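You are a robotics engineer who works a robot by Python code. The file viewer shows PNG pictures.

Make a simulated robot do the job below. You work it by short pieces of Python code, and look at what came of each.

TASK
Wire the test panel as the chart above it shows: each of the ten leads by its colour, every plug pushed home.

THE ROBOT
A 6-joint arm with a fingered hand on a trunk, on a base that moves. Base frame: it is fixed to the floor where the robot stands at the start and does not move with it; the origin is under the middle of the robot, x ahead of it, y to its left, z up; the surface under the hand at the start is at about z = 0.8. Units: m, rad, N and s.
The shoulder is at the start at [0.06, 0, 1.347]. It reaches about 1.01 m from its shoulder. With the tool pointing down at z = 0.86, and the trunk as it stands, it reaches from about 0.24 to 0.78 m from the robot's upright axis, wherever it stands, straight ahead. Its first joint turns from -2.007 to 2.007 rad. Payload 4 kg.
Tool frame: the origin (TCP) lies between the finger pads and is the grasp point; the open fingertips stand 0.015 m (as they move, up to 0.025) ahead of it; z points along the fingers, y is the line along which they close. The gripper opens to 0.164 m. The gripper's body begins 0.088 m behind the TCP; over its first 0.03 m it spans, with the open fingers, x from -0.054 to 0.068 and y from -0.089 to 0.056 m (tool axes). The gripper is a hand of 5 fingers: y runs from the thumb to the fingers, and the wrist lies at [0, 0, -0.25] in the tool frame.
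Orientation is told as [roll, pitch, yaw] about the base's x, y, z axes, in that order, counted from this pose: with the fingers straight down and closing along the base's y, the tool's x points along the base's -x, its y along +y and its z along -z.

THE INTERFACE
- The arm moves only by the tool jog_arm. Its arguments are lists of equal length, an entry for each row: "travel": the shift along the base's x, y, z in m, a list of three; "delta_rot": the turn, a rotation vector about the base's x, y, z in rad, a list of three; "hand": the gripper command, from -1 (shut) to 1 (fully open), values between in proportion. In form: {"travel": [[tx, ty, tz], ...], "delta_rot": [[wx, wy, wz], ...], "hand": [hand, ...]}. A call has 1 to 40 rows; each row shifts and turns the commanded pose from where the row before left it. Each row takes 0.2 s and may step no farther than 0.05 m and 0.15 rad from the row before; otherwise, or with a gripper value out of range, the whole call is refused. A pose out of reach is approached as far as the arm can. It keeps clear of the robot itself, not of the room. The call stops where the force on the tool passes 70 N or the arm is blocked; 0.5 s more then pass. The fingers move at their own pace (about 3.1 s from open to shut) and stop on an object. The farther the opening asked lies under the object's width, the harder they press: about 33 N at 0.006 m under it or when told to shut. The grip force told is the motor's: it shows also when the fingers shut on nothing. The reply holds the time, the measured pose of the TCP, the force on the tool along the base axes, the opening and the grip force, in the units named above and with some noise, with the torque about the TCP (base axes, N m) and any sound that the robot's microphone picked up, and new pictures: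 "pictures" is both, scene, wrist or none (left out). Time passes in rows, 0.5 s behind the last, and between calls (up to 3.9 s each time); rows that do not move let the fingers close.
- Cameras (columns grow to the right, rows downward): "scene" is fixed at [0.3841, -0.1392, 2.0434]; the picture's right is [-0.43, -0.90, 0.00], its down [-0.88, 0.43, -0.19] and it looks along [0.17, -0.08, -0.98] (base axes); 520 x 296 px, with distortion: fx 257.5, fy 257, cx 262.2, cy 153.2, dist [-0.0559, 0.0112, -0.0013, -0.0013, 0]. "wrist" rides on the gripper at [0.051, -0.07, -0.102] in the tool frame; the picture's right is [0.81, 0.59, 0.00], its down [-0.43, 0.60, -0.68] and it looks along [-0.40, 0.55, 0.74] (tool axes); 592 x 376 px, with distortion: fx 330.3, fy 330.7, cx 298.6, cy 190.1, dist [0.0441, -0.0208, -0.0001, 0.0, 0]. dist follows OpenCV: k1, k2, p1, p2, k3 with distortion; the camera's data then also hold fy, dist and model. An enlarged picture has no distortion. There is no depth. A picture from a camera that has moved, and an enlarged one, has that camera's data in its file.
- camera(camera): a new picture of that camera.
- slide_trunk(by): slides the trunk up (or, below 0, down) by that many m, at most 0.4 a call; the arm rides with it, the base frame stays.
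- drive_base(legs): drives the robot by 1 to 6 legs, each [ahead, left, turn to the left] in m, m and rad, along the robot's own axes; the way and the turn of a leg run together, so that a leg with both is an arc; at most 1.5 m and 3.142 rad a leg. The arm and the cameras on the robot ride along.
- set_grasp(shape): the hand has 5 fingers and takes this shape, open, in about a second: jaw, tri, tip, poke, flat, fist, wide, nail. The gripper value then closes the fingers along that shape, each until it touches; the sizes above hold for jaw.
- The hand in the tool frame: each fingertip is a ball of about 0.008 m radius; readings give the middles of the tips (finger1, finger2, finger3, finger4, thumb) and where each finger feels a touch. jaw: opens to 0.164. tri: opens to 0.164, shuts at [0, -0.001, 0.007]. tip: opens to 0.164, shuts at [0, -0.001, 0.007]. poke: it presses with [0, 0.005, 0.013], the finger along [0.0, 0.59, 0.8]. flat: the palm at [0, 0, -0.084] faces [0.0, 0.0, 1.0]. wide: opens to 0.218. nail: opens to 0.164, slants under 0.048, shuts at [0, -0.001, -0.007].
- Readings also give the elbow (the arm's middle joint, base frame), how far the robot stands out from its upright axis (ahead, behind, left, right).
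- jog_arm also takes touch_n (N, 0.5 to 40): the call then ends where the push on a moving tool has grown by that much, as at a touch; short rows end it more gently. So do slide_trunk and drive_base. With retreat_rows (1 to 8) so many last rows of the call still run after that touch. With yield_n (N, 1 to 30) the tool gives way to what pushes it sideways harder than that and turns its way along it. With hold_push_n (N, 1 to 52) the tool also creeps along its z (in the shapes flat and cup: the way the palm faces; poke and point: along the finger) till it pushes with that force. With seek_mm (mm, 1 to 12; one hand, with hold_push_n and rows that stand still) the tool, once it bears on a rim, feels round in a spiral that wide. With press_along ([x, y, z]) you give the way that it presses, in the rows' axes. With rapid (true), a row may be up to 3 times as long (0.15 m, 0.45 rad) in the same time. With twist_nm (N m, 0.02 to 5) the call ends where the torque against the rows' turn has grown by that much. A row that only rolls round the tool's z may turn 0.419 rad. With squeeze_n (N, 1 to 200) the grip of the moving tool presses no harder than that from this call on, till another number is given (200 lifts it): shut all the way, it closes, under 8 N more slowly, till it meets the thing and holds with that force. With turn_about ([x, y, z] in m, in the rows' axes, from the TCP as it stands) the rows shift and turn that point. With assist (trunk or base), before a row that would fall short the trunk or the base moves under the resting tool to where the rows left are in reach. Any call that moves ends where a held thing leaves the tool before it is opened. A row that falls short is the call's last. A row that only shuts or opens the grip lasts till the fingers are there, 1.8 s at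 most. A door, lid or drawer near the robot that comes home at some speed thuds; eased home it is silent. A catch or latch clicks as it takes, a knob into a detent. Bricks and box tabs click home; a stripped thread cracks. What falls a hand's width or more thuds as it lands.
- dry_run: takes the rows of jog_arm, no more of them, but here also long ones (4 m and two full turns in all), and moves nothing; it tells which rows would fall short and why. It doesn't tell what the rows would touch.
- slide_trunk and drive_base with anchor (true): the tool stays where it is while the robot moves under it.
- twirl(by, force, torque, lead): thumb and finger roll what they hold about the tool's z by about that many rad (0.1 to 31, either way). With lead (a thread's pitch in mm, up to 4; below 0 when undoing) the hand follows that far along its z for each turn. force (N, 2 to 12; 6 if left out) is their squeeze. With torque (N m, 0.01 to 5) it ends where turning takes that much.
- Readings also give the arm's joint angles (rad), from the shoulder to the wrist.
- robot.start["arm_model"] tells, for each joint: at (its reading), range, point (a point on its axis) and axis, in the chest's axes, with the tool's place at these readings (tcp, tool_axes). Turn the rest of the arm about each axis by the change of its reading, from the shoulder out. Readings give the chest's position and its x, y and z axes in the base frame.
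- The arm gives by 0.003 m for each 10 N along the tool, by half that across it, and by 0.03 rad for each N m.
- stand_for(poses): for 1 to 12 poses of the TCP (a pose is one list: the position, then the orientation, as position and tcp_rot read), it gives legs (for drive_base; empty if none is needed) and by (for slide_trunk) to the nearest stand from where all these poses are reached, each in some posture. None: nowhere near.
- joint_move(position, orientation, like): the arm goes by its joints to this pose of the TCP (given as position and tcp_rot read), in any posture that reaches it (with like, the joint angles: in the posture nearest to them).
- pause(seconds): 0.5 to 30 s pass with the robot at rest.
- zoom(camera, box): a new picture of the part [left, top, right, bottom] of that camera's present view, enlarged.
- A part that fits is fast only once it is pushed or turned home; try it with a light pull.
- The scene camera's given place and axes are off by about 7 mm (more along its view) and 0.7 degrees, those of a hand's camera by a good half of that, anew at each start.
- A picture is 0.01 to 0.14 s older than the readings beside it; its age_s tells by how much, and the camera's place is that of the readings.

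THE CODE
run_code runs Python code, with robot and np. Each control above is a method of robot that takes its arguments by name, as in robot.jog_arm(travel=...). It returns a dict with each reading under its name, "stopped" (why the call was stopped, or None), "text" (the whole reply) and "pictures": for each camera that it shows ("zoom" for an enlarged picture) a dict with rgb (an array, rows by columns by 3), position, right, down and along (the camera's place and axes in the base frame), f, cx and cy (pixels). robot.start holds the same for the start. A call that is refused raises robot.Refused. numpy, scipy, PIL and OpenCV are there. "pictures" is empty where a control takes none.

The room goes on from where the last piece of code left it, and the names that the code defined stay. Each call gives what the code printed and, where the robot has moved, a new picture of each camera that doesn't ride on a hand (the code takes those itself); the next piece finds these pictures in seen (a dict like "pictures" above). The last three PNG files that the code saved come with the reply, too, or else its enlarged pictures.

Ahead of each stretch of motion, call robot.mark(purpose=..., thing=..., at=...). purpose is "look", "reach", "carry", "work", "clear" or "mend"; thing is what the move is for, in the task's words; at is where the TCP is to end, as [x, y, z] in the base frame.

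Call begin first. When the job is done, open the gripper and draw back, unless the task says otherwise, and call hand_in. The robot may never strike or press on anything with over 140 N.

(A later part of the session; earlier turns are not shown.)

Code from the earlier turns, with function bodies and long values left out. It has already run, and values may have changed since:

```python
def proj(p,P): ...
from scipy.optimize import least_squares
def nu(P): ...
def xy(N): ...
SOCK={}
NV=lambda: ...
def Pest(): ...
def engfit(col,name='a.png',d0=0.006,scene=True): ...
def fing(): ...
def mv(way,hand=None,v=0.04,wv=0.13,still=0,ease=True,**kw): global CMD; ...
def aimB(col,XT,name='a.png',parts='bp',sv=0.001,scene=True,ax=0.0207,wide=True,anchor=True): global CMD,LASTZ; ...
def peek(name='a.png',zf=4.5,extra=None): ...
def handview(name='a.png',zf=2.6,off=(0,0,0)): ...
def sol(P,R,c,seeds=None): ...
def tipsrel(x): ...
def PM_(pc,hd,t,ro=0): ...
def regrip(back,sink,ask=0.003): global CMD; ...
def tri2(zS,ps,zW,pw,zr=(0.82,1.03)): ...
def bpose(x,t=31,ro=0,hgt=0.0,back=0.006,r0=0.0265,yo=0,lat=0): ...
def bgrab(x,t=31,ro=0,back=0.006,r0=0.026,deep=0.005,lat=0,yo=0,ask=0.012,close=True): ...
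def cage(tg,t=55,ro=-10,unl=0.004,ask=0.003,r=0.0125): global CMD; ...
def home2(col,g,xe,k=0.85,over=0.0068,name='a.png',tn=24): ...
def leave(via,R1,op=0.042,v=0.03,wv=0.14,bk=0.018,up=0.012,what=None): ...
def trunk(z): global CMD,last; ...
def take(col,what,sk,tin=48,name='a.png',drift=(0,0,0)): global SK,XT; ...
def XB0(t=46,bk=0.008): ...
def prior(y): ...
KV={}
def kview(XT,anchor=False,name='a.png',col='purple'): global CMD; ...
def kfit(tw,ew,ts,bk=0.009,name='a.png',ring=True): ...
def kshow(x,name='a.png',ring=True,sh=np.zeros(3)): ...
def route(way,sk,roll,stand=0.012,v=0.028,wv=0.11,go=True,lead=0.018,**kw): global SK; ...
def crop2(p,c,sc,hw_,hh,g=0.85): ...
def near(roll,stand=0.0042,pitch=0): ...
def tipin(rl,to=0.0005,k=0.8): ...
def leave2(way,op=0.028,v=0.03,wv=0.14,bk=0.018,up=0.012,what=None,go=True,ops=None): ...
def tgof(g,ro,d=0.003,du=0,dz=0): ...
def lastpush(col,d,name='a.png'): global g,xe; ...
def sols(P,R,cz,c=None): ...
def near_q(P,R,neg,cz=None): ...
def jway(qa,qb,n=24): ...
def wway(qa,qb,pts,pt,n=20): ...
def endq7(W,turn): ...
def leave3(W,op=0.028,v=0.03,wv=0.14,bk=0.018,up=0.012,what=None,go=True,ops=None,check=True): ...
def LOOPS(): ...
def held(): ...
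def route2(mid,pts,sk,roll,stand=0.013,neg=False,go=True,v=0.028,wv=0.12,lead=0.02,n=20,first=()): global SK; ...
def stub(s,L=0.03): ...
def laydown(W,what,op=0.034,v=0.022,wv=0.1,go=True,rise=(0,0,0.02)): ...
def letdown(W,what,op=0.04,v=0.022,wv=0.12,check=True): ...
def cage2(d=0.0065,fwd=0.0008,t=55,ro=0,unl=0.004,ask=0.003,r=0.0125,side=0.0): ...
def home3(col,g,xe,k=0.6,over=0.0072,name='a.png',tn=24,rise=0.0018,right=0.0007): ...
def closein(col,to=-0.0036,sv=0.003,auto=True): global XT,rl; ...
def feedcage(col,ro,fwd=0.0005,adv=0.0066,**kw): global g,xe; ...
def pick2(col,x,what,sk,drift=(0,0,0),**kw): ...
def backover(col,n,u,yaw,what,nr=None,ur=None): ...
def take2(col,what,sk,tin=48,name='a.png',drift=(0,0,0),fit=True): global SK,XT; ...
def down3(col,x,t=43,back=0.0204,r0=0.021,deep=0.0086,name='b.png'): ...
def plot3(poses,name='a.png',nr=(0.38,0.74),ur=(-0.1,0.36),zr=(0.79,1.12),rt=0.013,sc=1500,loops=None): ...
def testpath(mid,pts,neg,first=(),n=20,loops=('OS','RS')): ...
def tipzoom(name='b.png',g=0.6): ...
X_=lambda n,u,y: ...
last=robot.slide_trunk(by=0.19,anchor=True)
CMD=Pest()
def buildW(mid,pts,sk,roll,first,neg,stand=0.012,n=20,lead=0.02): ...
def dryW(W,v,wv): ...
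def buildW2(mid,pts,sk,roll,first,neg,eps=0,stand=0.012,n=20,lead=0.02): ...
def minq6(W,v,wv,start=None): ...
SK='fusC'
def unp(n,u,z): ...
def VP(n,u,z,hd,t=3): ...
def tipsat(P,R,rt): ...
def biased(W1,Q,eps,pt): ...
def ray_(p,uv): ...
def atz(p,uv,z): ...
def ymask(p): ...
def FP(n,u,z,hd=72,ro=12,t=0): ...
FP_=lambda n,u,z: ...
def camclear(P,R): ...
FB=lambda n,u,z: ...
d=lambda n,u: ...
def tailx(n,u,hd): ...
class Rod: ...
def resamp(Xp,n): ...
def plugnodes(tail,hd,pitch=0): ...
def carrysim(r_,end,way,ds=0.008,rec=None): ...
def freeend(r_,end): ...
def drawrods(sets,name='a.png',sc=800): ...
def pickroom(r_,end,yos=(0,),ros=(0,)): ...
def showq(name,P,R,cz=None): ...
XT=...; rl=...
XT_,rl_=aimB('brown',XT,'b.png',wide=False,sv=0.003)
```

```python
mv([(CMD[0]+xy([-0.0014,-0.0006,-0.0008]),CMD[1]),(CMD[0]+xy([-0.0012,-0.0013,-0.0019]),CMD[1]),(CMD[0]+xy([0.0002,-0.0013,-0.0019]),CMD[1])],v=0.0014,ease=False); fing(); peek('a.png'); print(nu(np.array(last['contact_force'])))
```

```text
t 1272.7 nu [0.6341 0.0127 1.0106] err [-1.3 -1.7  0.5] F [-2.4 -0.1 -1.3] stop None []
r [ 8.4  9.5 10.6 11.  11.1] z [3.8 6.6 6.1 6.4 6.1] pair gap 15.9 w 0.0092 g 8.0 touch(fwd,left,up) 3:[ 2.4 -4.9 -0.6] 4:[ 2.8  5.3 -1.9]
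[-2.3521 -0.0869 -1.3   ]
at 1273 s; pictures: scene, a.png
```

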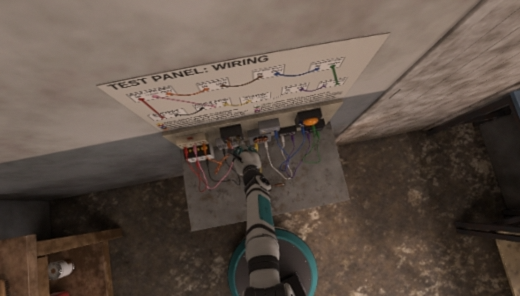

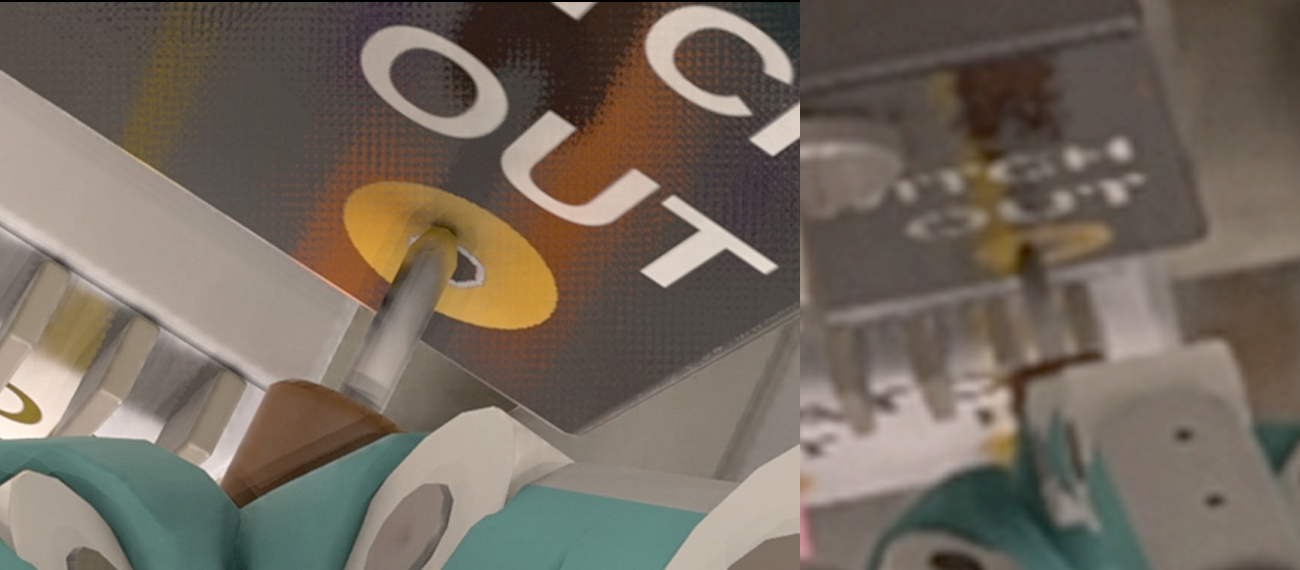

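```python
mv([(CMD[0]+xy([-0.0038,0,0]),CMD[1])],v=0.002,ease=False); fing(); XT,rl=aimB('brown',XT,'b.png',wide=False,sv=0.003); print(rl); tipzoom('a.png')
```

```text
t 1275.6 nu [0.6324 0.0144 1.011 ] err [ 0.8 -0.1  0.9] F [-0.3 -0.6  0.1] stop None []
r [ 8.4  9.5 10.6 11.  11.1] z [3.8 6.6 6.1 6.5 6.1] pair gap 16.0 w 0.0092 g 7.9 touch(fwd,left,up) 
cands [(np.float64(32.2), [-4.6, 5.4])]
ring [-1.3 -0.6 -0.6] 67 scene [-0.4  0.4 -0.1] 0.71 | ball rel [-4.3 -1.5  7.8] yaw -1.8 pitch 17.6 pinch [-18.    0.3   5.7] [42, 35] 0.26 [0.5 0.3 1.2 0.3 1.4] sh [ 0.1 -0.5  0. ]
[-0.0043 -0.0015  0.0078]
at 1277 s; pictures: scene, b.png, a.png
```

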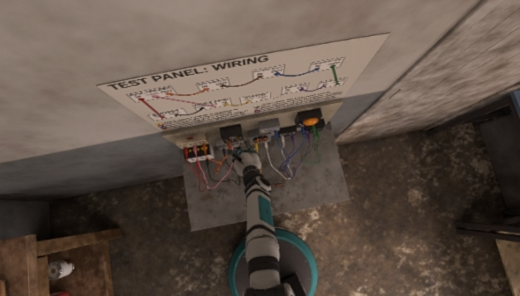

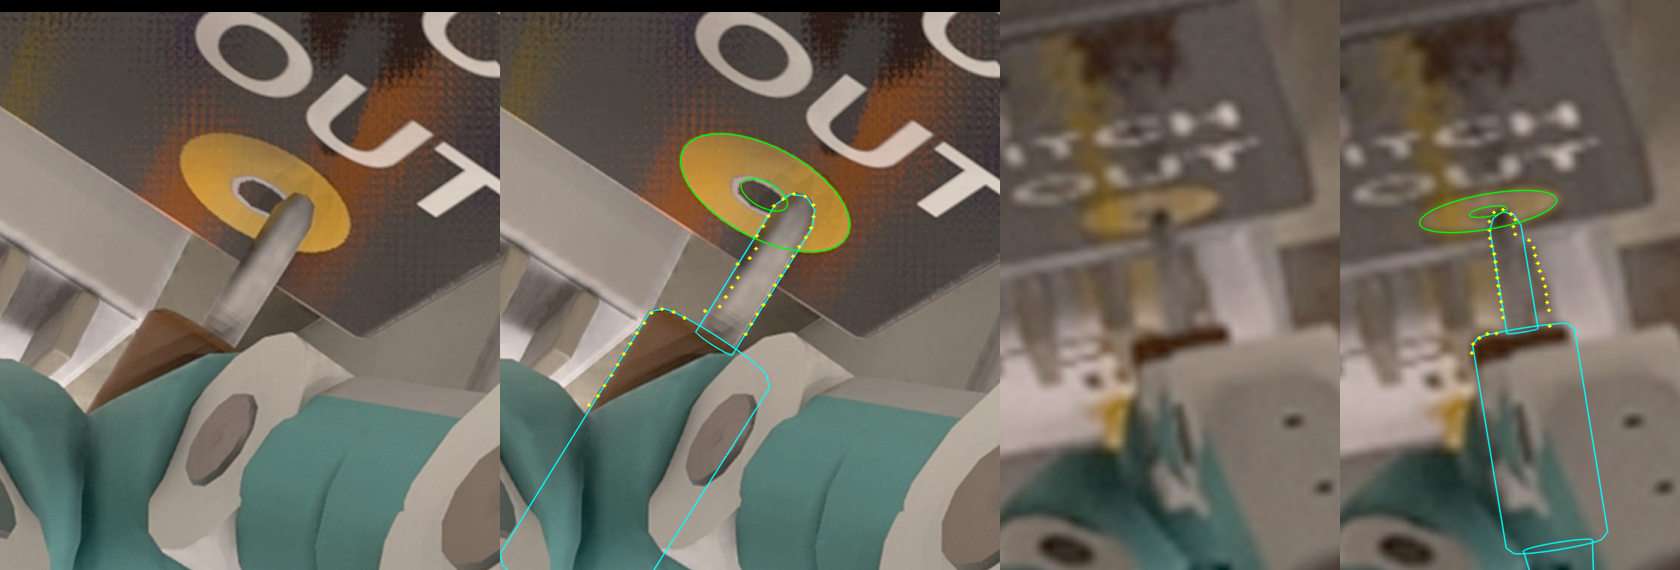

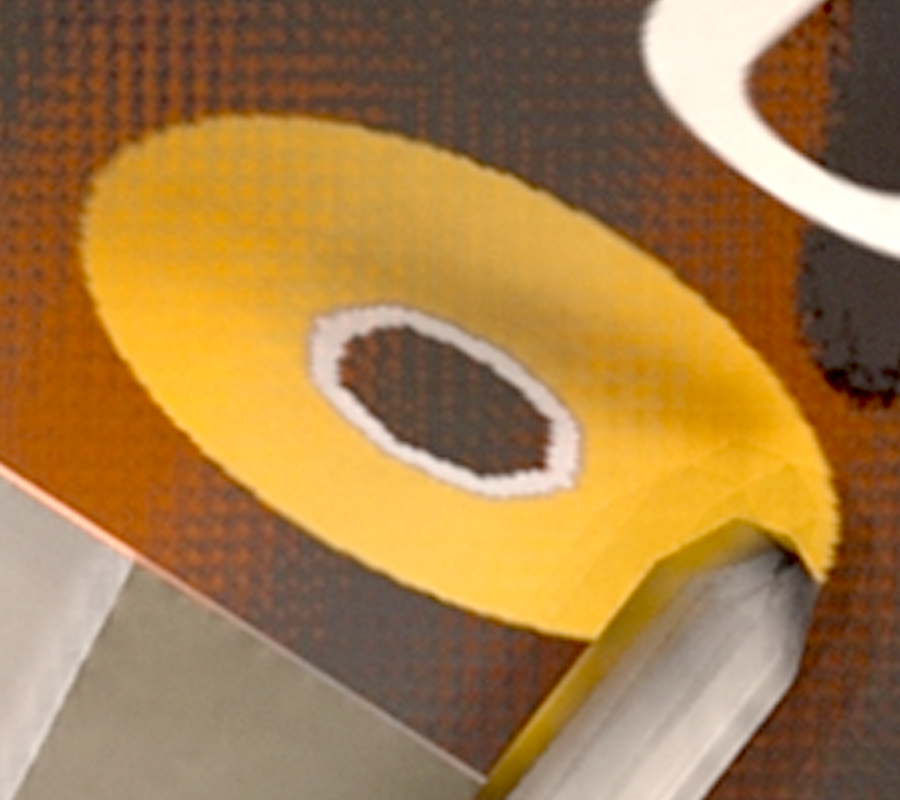

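```python
XT,rl=aimB('brown',XT,'b.png',wide=True,sv=0.006); print(rl); handview('a.png'); fing(); print(np.round(np.array(last['fingertips'])*1000,1))
```

```text
cands [(np.float64(29.3), [-10.7, 0.9]), (np.float64(29.2), [-10.7, 0.9]), (np.float64(25.1), [-7.7, 15.1]), (np.float64(21.2), [-6.4, 24.3]), (np.float64(2.7), [0.1, 23.8])]
ring [0.2 0.  0.1] 64 scene [-0.1  0.6  0. ] 0.77 | ball rel [-3.9 -5.4  5.3] yaw -7.5 pitch 16.6 pinch [-18.3  -0.1   7.6] [40, 34] 0.4 [0.3 0.3 0.9 0.4 1.5] sh [-0.1 -0.  -0. ]
[-0.0039 -0.0054  0.0053]
r [ 8.4  9.5 10.6 11.  11.1] z [3.8 6.6 6.1 6.5 6.1] pair gap 16.0 w 0.0092 g 7.9 touch(fwd,left,up) 
[[  7.6  -3.5   3.8]
 [  5.9   7.5   6.6]
 [ -4.4   9.6   6.1]
 [ -9.5  -5.6   6.5]
 [  0.1 -11.1   6.1]]
at 1277 s; pictures: b.png, a.png
```

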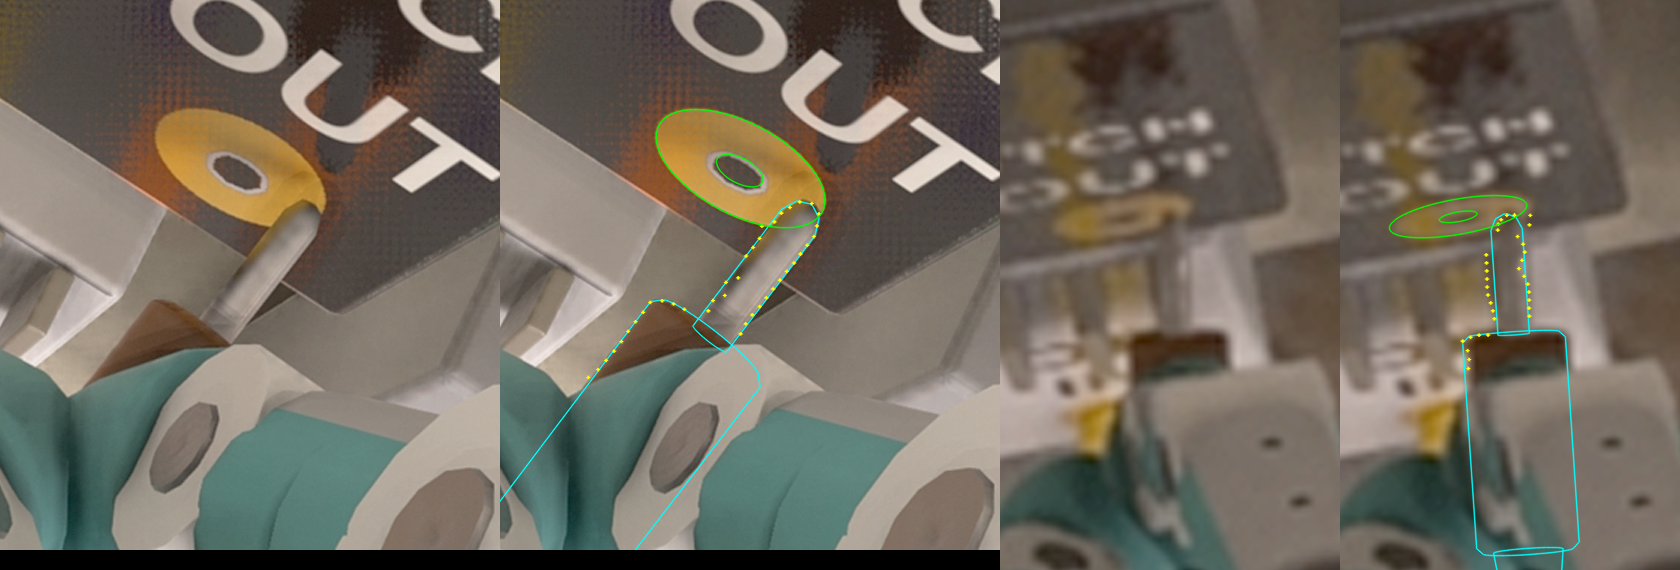

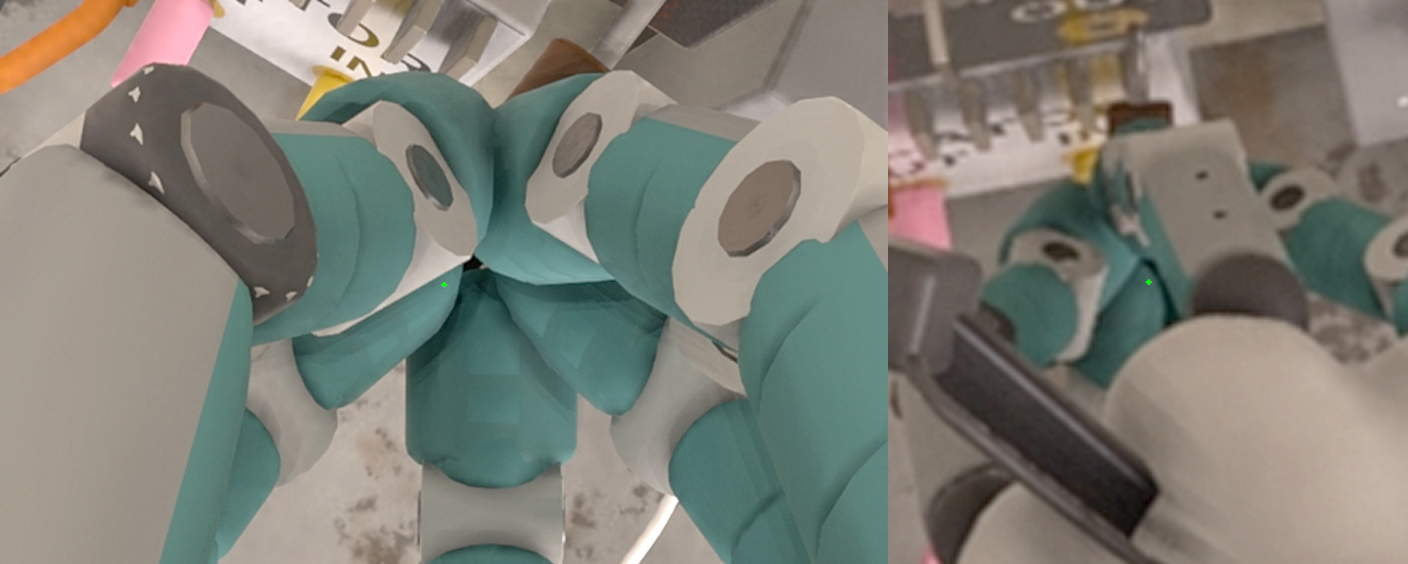

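```python
robot.mark(purpose='mend',thing='brown plug into KEY SWITCH OUT',at=(CMD[0]+xy([0.004,0.0054,-0.0053])).tolist())
mv([(CMD[0]+xy([-0.0002,0.0054,-0.0056]),CMD[1])],v=0.0025,ease=False); fing(); XT,rl=aimB('brown',XT,'b.png',wide=True,sv=0.004); print(rl); tipzoom('a.png')
```

```text
t 1278.1 nu [0.6317 0.0187 1.0057] err [-1.1 -1.7  0.4] F [ 0.4  0.1 -0.8] stop None []
r [ 7.6 10.8 12.  10.8 10.3] z [6.4 8.  6.4 5.6 7.3] pair gap 14.7 w 0.0027 g 7.6 touch(fwd,left,up) 
cands [(np.float64(39.2), [-3.4, 17.1]), (np.float64(38.9), [-3.5, 17.3]), (np.float64(38.9), [-3.2, 18.1]), (np.float64(38.5), [-0.2, 27.1]), (np.float64(38.5), [-0.2, 27.1])]
ring [-0.2 -0.5  0. ] 75 scene [-0.1  0.6  0. ] 0.75 | ball rel [-3.5  2.3  0.2] yaw -3.6 pitch 17.8 pinch [-20.2  -0.9   7.6] [45, 39] 0.33 [0.6 0.4 1.3 0.3 1.4] sh [-0.2 -0.6 -0.1]
[-0.0035  0.0023  0.0002]
at 1278 s; pictures: scene, b.png, a.png
```

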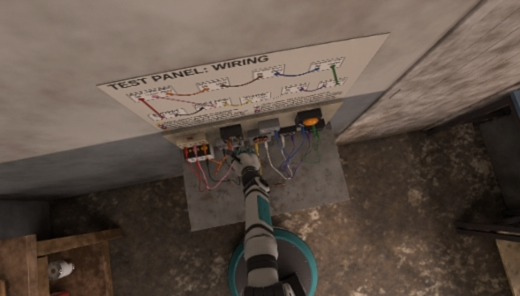

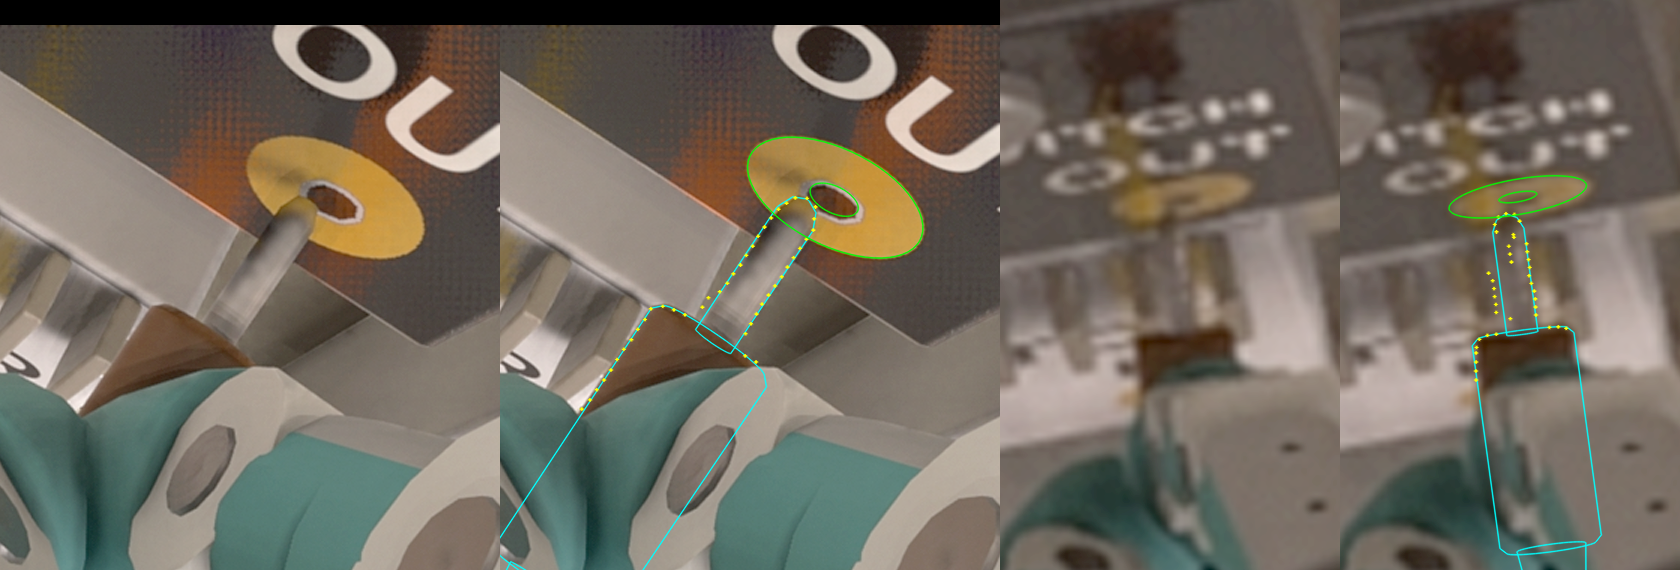

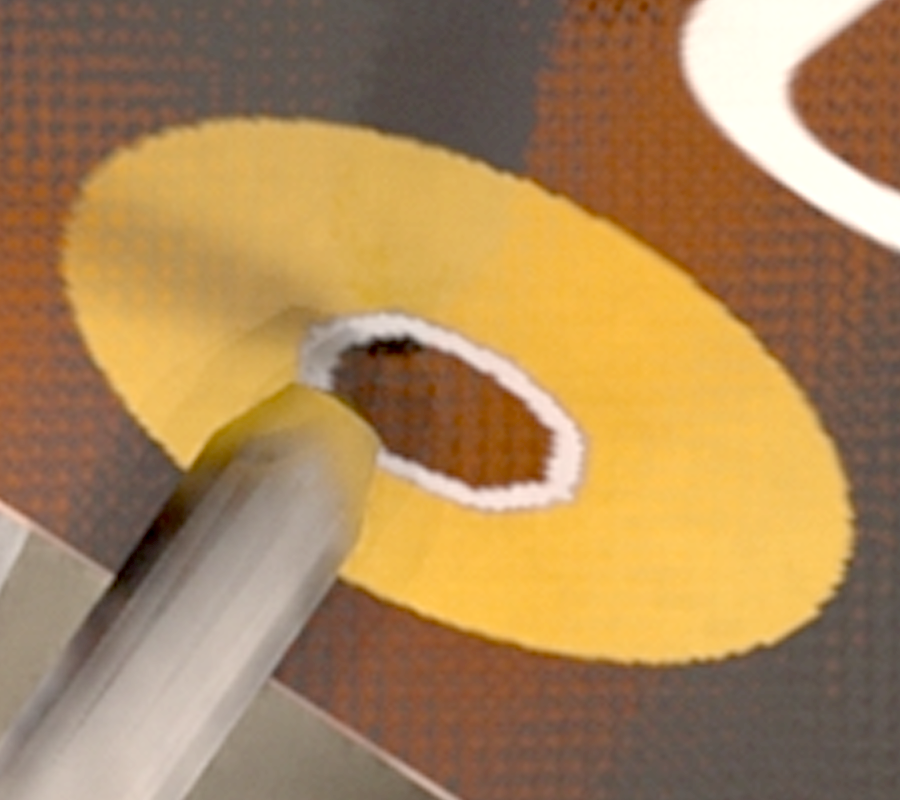

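```python
kview(XT,True,'a.png','brown')
```

```text
ring [-0. -0. -0.] 80 scene [-0.1  0.6  0. ] 0.79
at 1278 s; pictures: a.png
```

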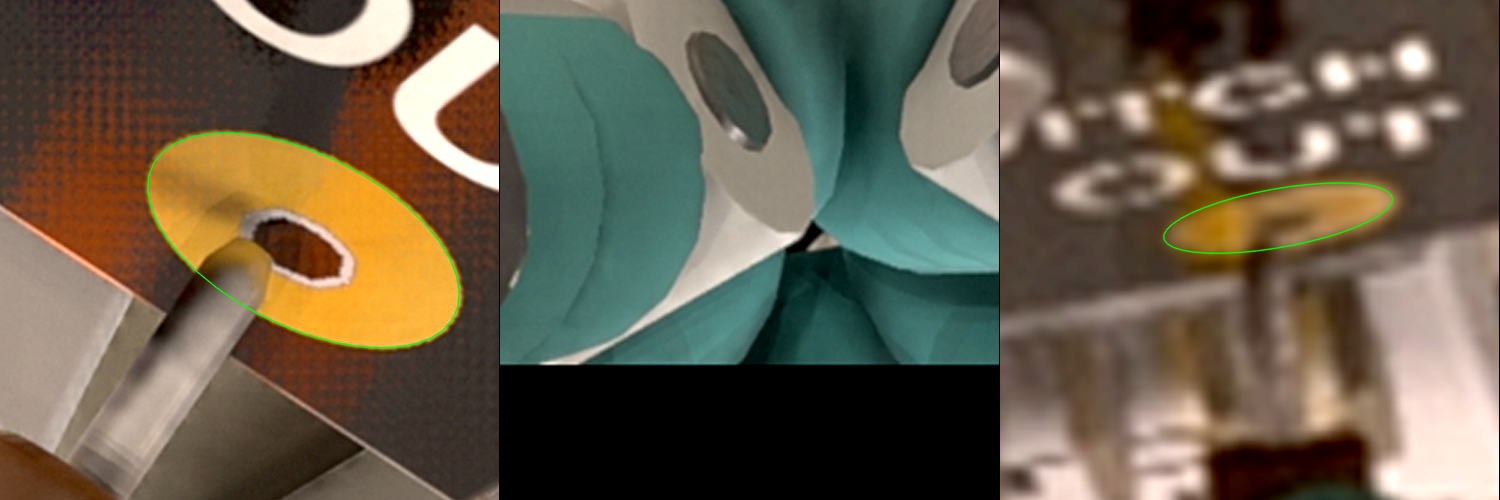

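```python
def ballpos(tw,ts):
    V=KV['V']; U=lambda i,q:(np.array(q,float)-[500*i+250,250])/V[i][2]+V[i][1]
    def res(i,P,q,sg): p=V[i][0]; return (proj(p,P)[0]-U(i,q))/(p['f']/((P-p['position'])@p['along']))/sg
    r=least_squares(lambda y:np.r_[res(0,y,tw,0.00015),res(2,y,ts,0.0003)],SOCK[SK]-NV()*0.004,x_scale=1e-3); return np.round(nu(r.x-SOCK[SK])*1000,2),np.round(r.fun,1)
for ts in ((1256,273),(1256,283),(1250,273),(1262,273)): print(ts,ballpos((234,272),ts))
print('line of sight',nu(KV['r']))
```

```text
(1256, 273) (array([-3.45,  2.38,  0.58]), array([ 0.1,  0.6, -1. , -0.7]))
(1256, 283) (array([-4.27,  2.66,  2.  ]), array([ 0.3,  1.1, -1.9, -1.3]))
(1250, 273) (array([-3.73,  2.56,  1.19]), array([ 0. ,  0.1, -0.3, -0.2]))
(1262, 273) (array([-3.17,  2.19, -0.04]), array([ 0.2,  1. , -1.7, -1.2]))
line of sight [ 0.4783 -0.2118 -0.8523]
at 1278 s; pictures: none, as the robot has not moved
```

```python
mv([(CMD[0]+xy([0.0004,-0.0018,-0.0009]),CMD[1]),(CMD[0]+xy([0.0013,-0.0024,-0.0012]),CMD[1])],v=0.002,ease=False,still=1); fing(); kview(XT,True,'a.png','brown'); tipzoom('b.png');
```

```text
t 1278.9 nu [0.6335 0.0158 1.0039] err [-0.4 -2.  -0.3] F [-0.2  0.4 -0.7] stop None []
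r [ 7.6 10.8 12.  10.8 10.3] z [6.4 8.  6.4 5.6 7.3] pair gap 14.7 w 0.0027 g 8.4 touch(fwd,left,up) 
ring [-0.3 -0.3 -0.1] 74 scene [-0.2  0.3 -0. ] 0.75
at 1279 s; pictures: scene, a.png, b.png
```

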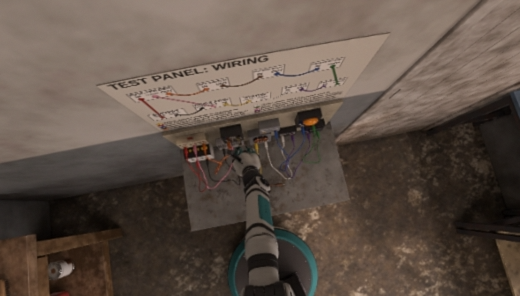

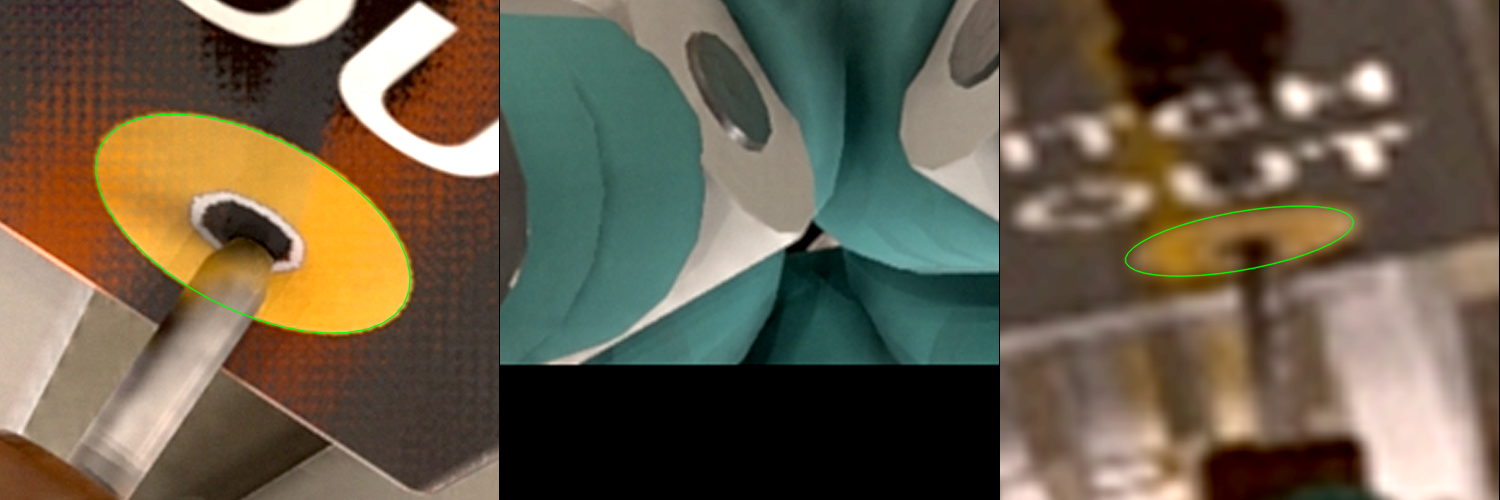

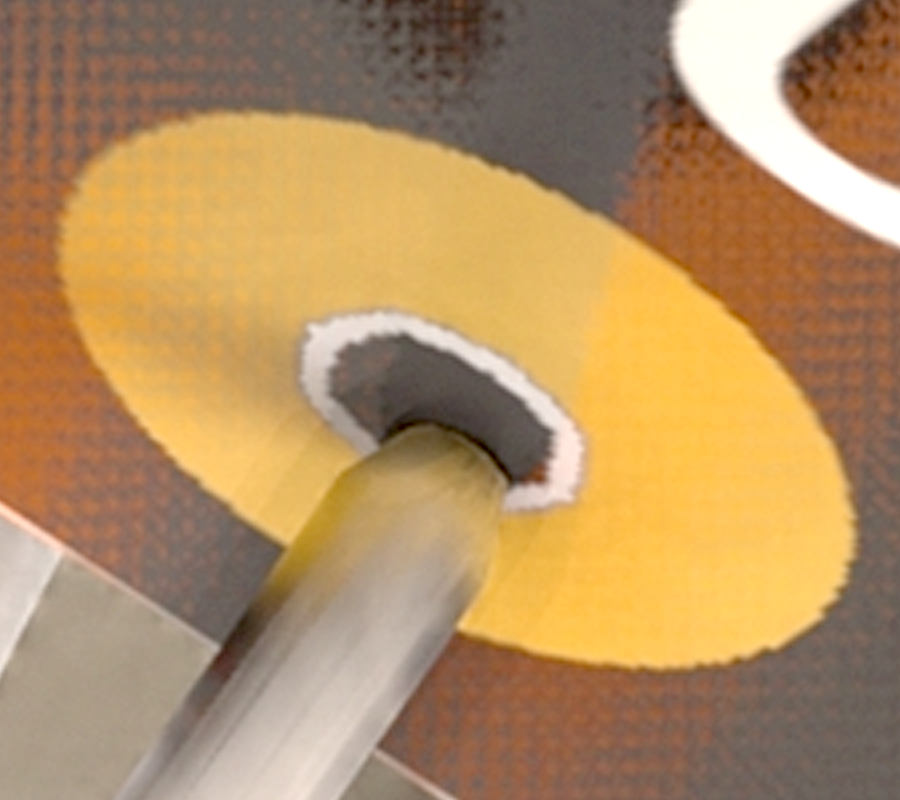

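```python
for ts in ((1252,275),(1252,282),(1248,270)): print(ts,ballpos((234,272),ts))
print(nu(CMD[0]),nu(Pest()[0]))
```

```text
(1252, 275) (array([-2.39, -0.29,  0.03]), array([ 0.1,  0.4, -0.7, -0.5]))
(1252, 282) (array([-2.98, -0.09,  1.04]), array([ 0.2,  0.8, -1.3, -0.9]))
(1248, 270) (array([-2.17, -0.3 , -0.28]), array([-0. , -0.1,  0.3,  0.2]))
[0.634  0.0173 1.0042] [0.6335 0.0158 1.0039]
at 1279 s; pictures: none, as the robot has not moved
```

```python
robot.mark(purpose='work',thing='brown plug into KEY SWITCH OUT',at=(CMD[0]+NV()*0.02+[0,0,0.008]).tolist())
mv([(CMD[0]+xy([0.0012,0.0002,0.0]),CMD[1]),(CMD[0]+xy([0.0034,0.0002,0.0006]),CMD[1])],v=0.0014,ease=False); fing(); peek('a.png'); tipzoom('b.png');
```

```text
t 1280.0 nu [0.636  0.0156 1.0048] err [-1.4 -1.9 -0. ] F [-2.  -0.1 -0.2] stop None []
r [ 7.6 10.8 12.  10.8  8.7] z [6.4 8.  6.4 5.6 7.3] pair gap 14.7 w 0.0031 g 8.2 touch(fwd,left,up)
at 1280 s; pictures: scene, a.png, b.png
```

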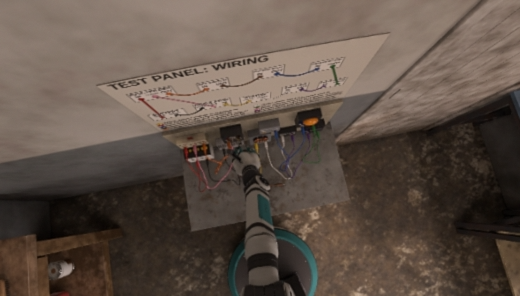

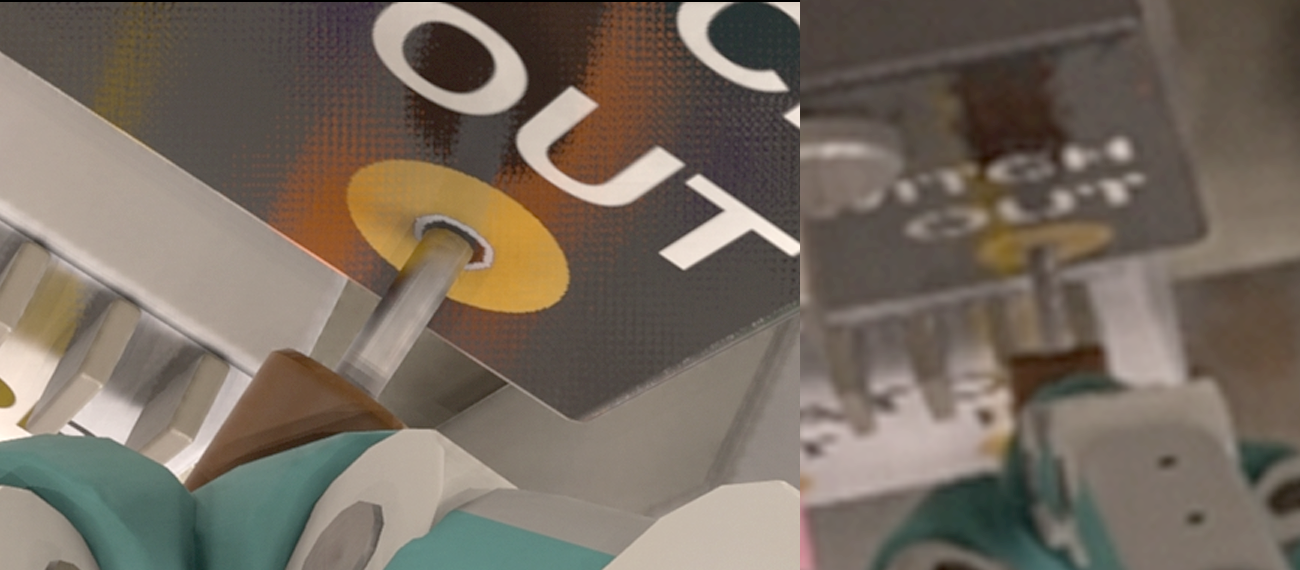

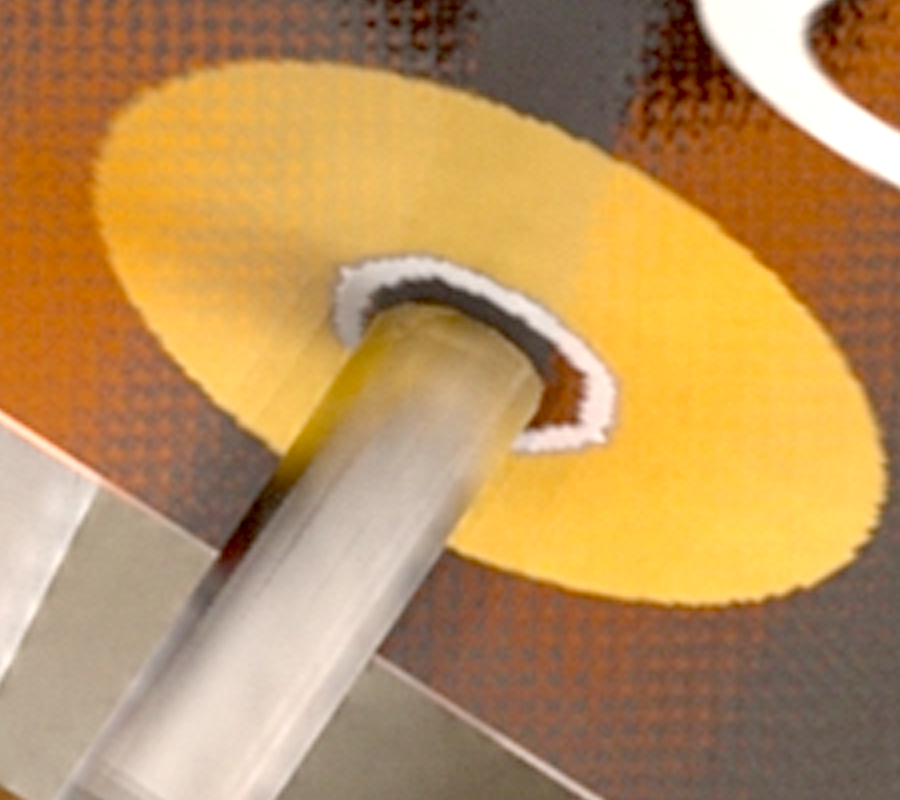

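```python
mv([(CMD[0]+xy([0.0016,-0.001,0.006]),CMD[1])],v=0.002,ease=False); fing(); g,xe=engfit('brown','b.png',0.011); peek('a.png')
```

```text
t 1281.1 nu [0.6358 0.0165 1.009 ] err [-3.2  0.  -1.8] F [-5.7  1.1 -1.1] stop None []
r [ 7.6  9.7 12.5 10.4  8.7] z [6.4 8.  6.5 7.4 7.3] pair gap 15.2 w 0.0031 g 8.5 touch(fwd,left,up) 4:[ 4.2  5.7 -1.6]
gap 12.4 yaw -4.7 pitch 3.7 pinch rel [-43.5   1.7  -3. ] ring [-0.9 -0.7 -0.3] 64 [13, 4] [0.3 0.3 1.  0.7 2.4]
at 1282 s; pictures: scene, b.png, a.png
```

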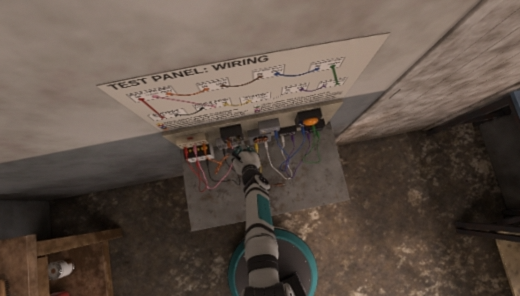

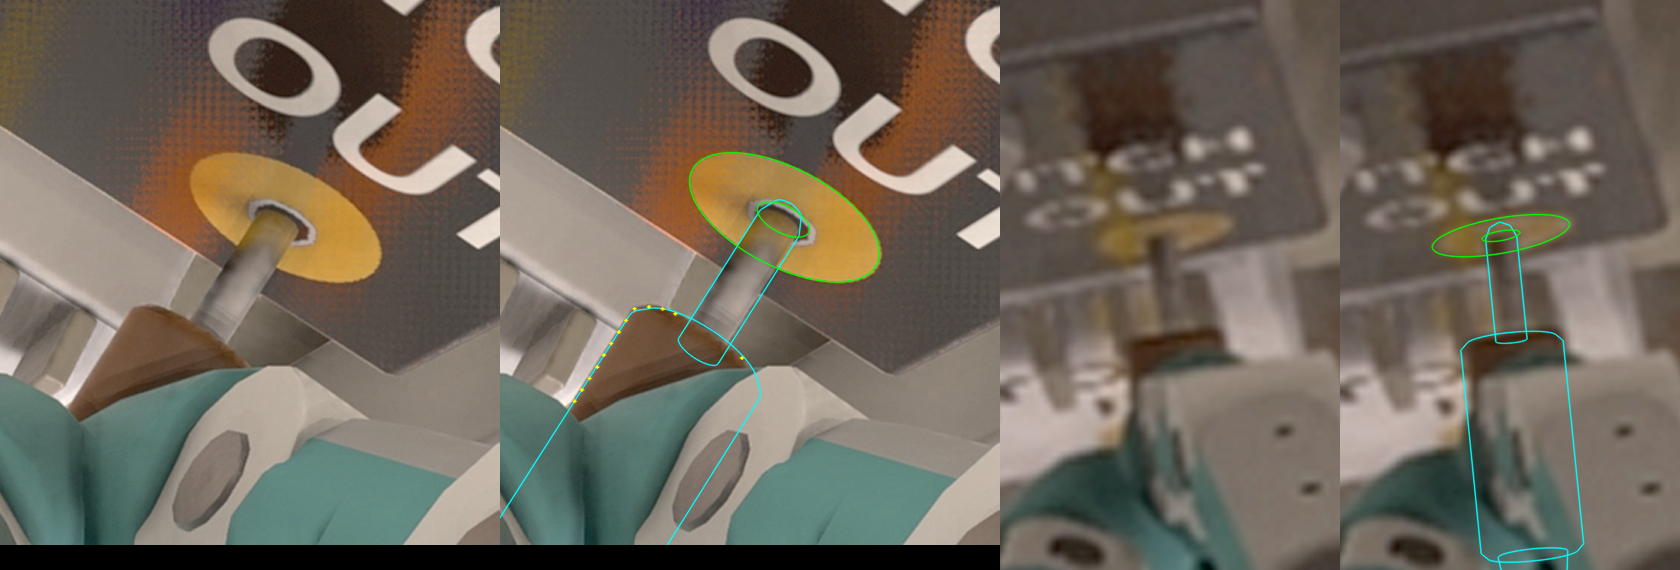

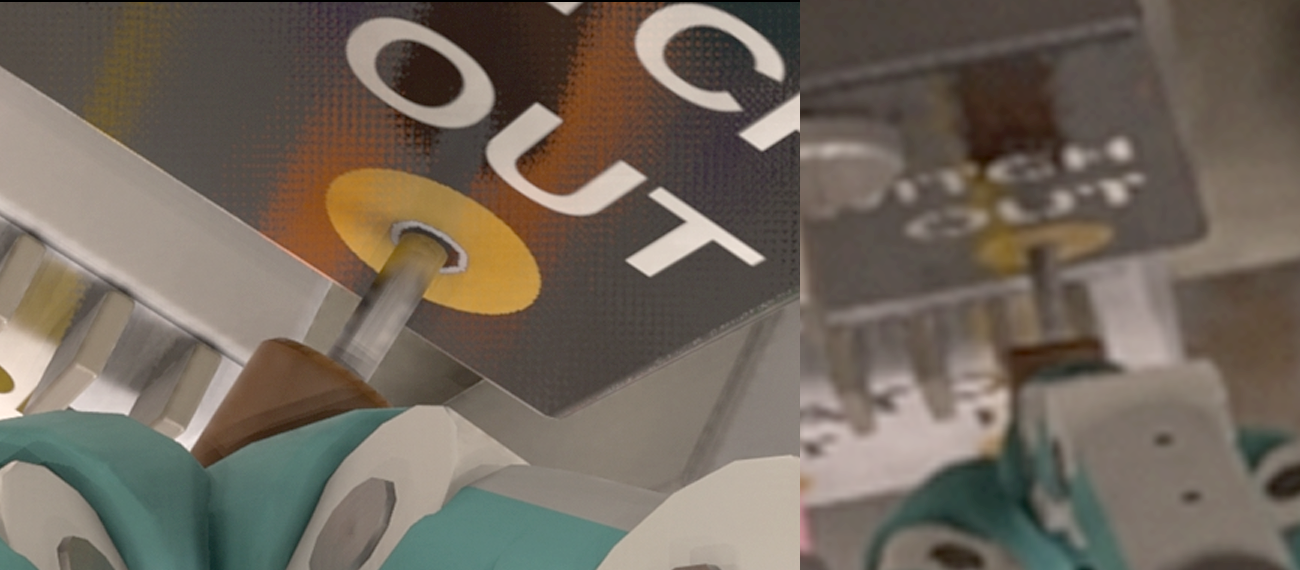

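```python
mv([(CMD[0]+xy([0.0004,-0.0012,0.003]),CMD[1]),(CMD[0]+xy([0.002,-0.0018,0.0052]),CMD[1])],v=0.002,ease=False); fing(); g,xe=engfit('brown','b.png',0.010); peek('a.png')
```

```text
t 1282.7 nu [0.6371 0.0144 1.0151] err [-4.  -0.3 -0.9] F [-5.3  0.9 -1.3] stop None []
r [ 7.4  9.7 13.5 10.8  8.7] z [6.9 8.  7.  6.1 7.3] pair gap 14.6 w 0.0031 g 8.2 touch(fwd,left,up) 3:[ 2.8 -5.  -3.1]
gap 10.7 yaw -3.0 pitch 1.3 pinch rel [-43.5   0.8   2.4] ring [-0.8 -1.7 -0.1] 68 [12, 0] [0.3 0.3 1.  0.8 2.5]
at 1283 s; pictures: scene, b.png, a.png
```

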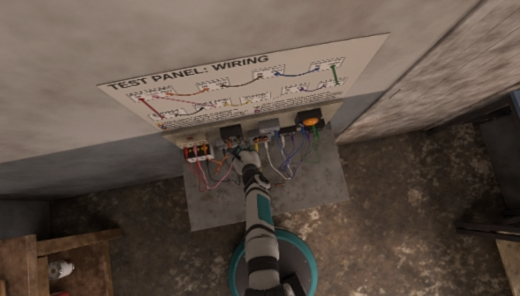

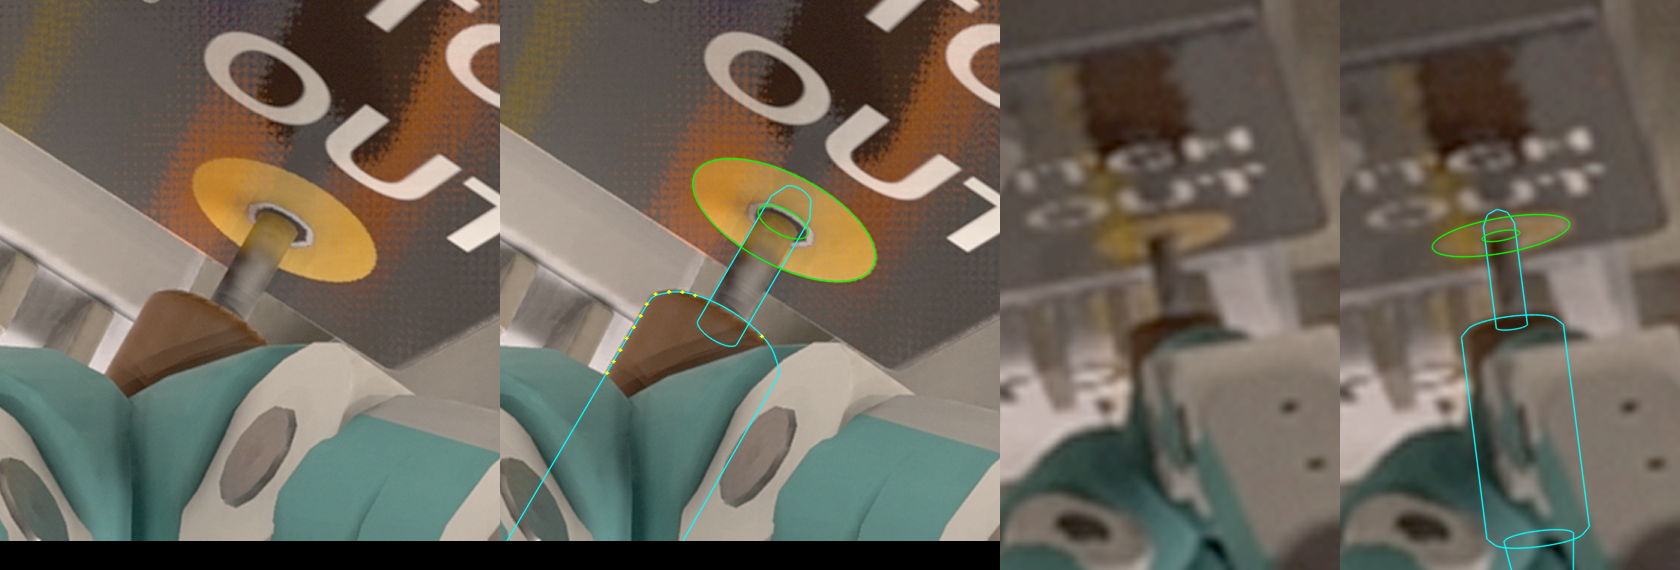

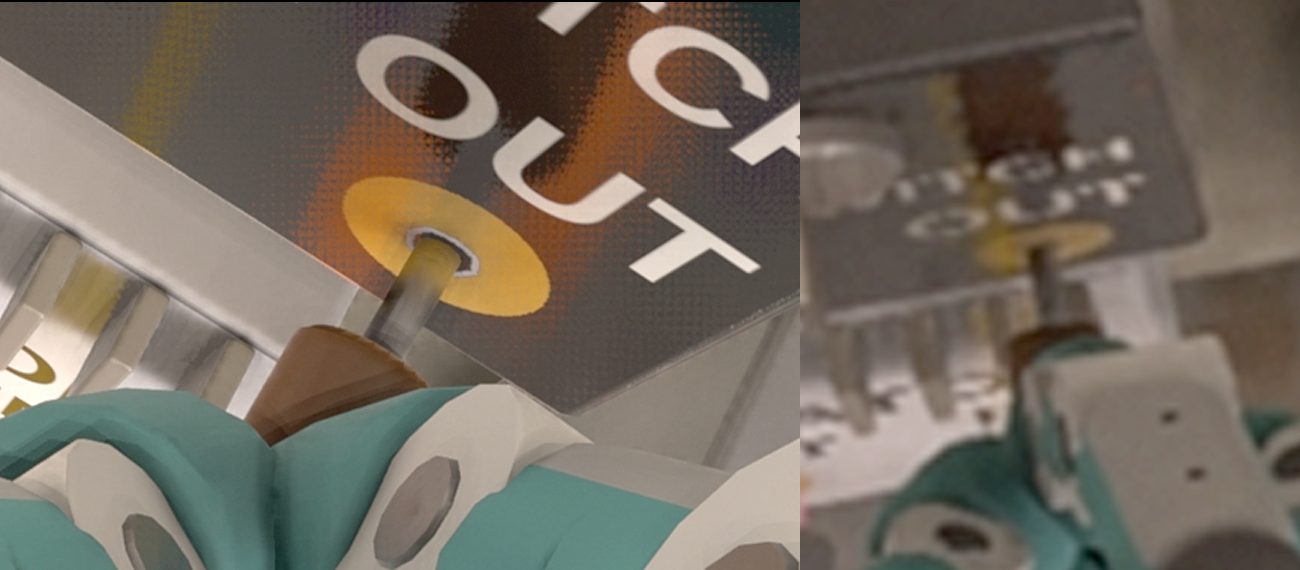

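```python
mv([(CMD[0]+xy([0.0042,-0.0006,0.0012]),CMD[1])],v=0.002,ease=False); fing(); g,xe=engfit('brown','b.png',0.007)
```

```text
t 1283.5 nu [0.6408 0.0131 1.0173] err [-4.4 -1.   0.1] F [-7.2  0.1  0.3] stop None []
r [ 7.4  9.5 13.5 10.8  8.7] z [6.9 7.2 7.  6.1 7.3] pair gap 14.6 w 0.0031 g 7.4 touch(fwd,left,up) 3:[ 3.9 -4.7 -3.8]
gap 7.4 yaw -1.4 pitch 1.1 pinch rel [-39.8  -0.    4.5] ring [-0.7 -2.2  0.1] 67 [11, 0] [0.3 0.3 0.9 1.  2.6]
at 1283 s; pictures: scene, b.png
```

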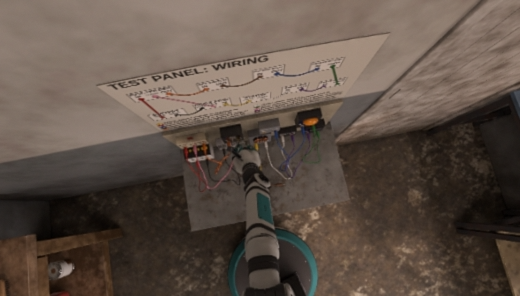

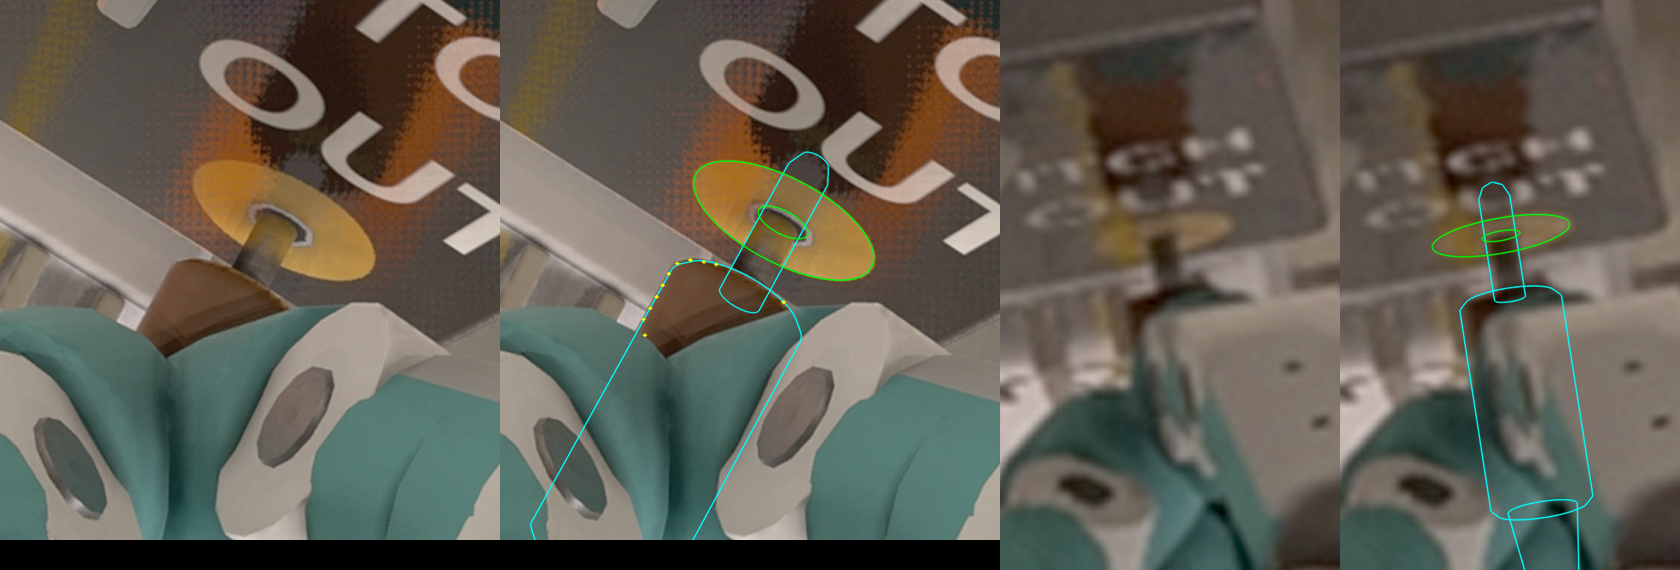

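```python
cage2(d=0.0095,fwd=0.0005,ro=10,side=0.0); g,xe=engfit('brown','a.png',g)
```

```text
clear [(14.3, 'plug_keyI', 'f5.0'), (15.1, 'key', 'f1.0')] [('BS', 83.9), ('OS', 17.8), ('GS', 242.1), ('KS', 145.1), ('VS', 222.9), ('RS', 166.7), ('PS', 132.4)]
t 1286.3 nu [0.6386 0.0128 1.0091] F [-1.  -0.6  1. ] stop None []
r [ 8.9  8.2 12.3 14.2 10.4] z [6.6 5.8 7.7 6.1 6.4] pair gap 16.5 w 0.0046 g 7.9 touch(fwd,left,up) 1:[14.2 -1.5  8.8] 2:[ 8.2 -5.1  6.2] 3:[ 2.7 -4.   2.5] 4:[1.3 3.8 2.3] 5:[9.9 3.5 5.6]
gap 7.1 yaw 1.2 pitch -0.4 pinch rel [-40.3   0.3  -4.2] ring [-0.6 -1.2 -0.1] 77 [12, 15] [0.3 0.3 0.8 0.9 2.3]
at 1286 s; pictures: scene, a.png
```

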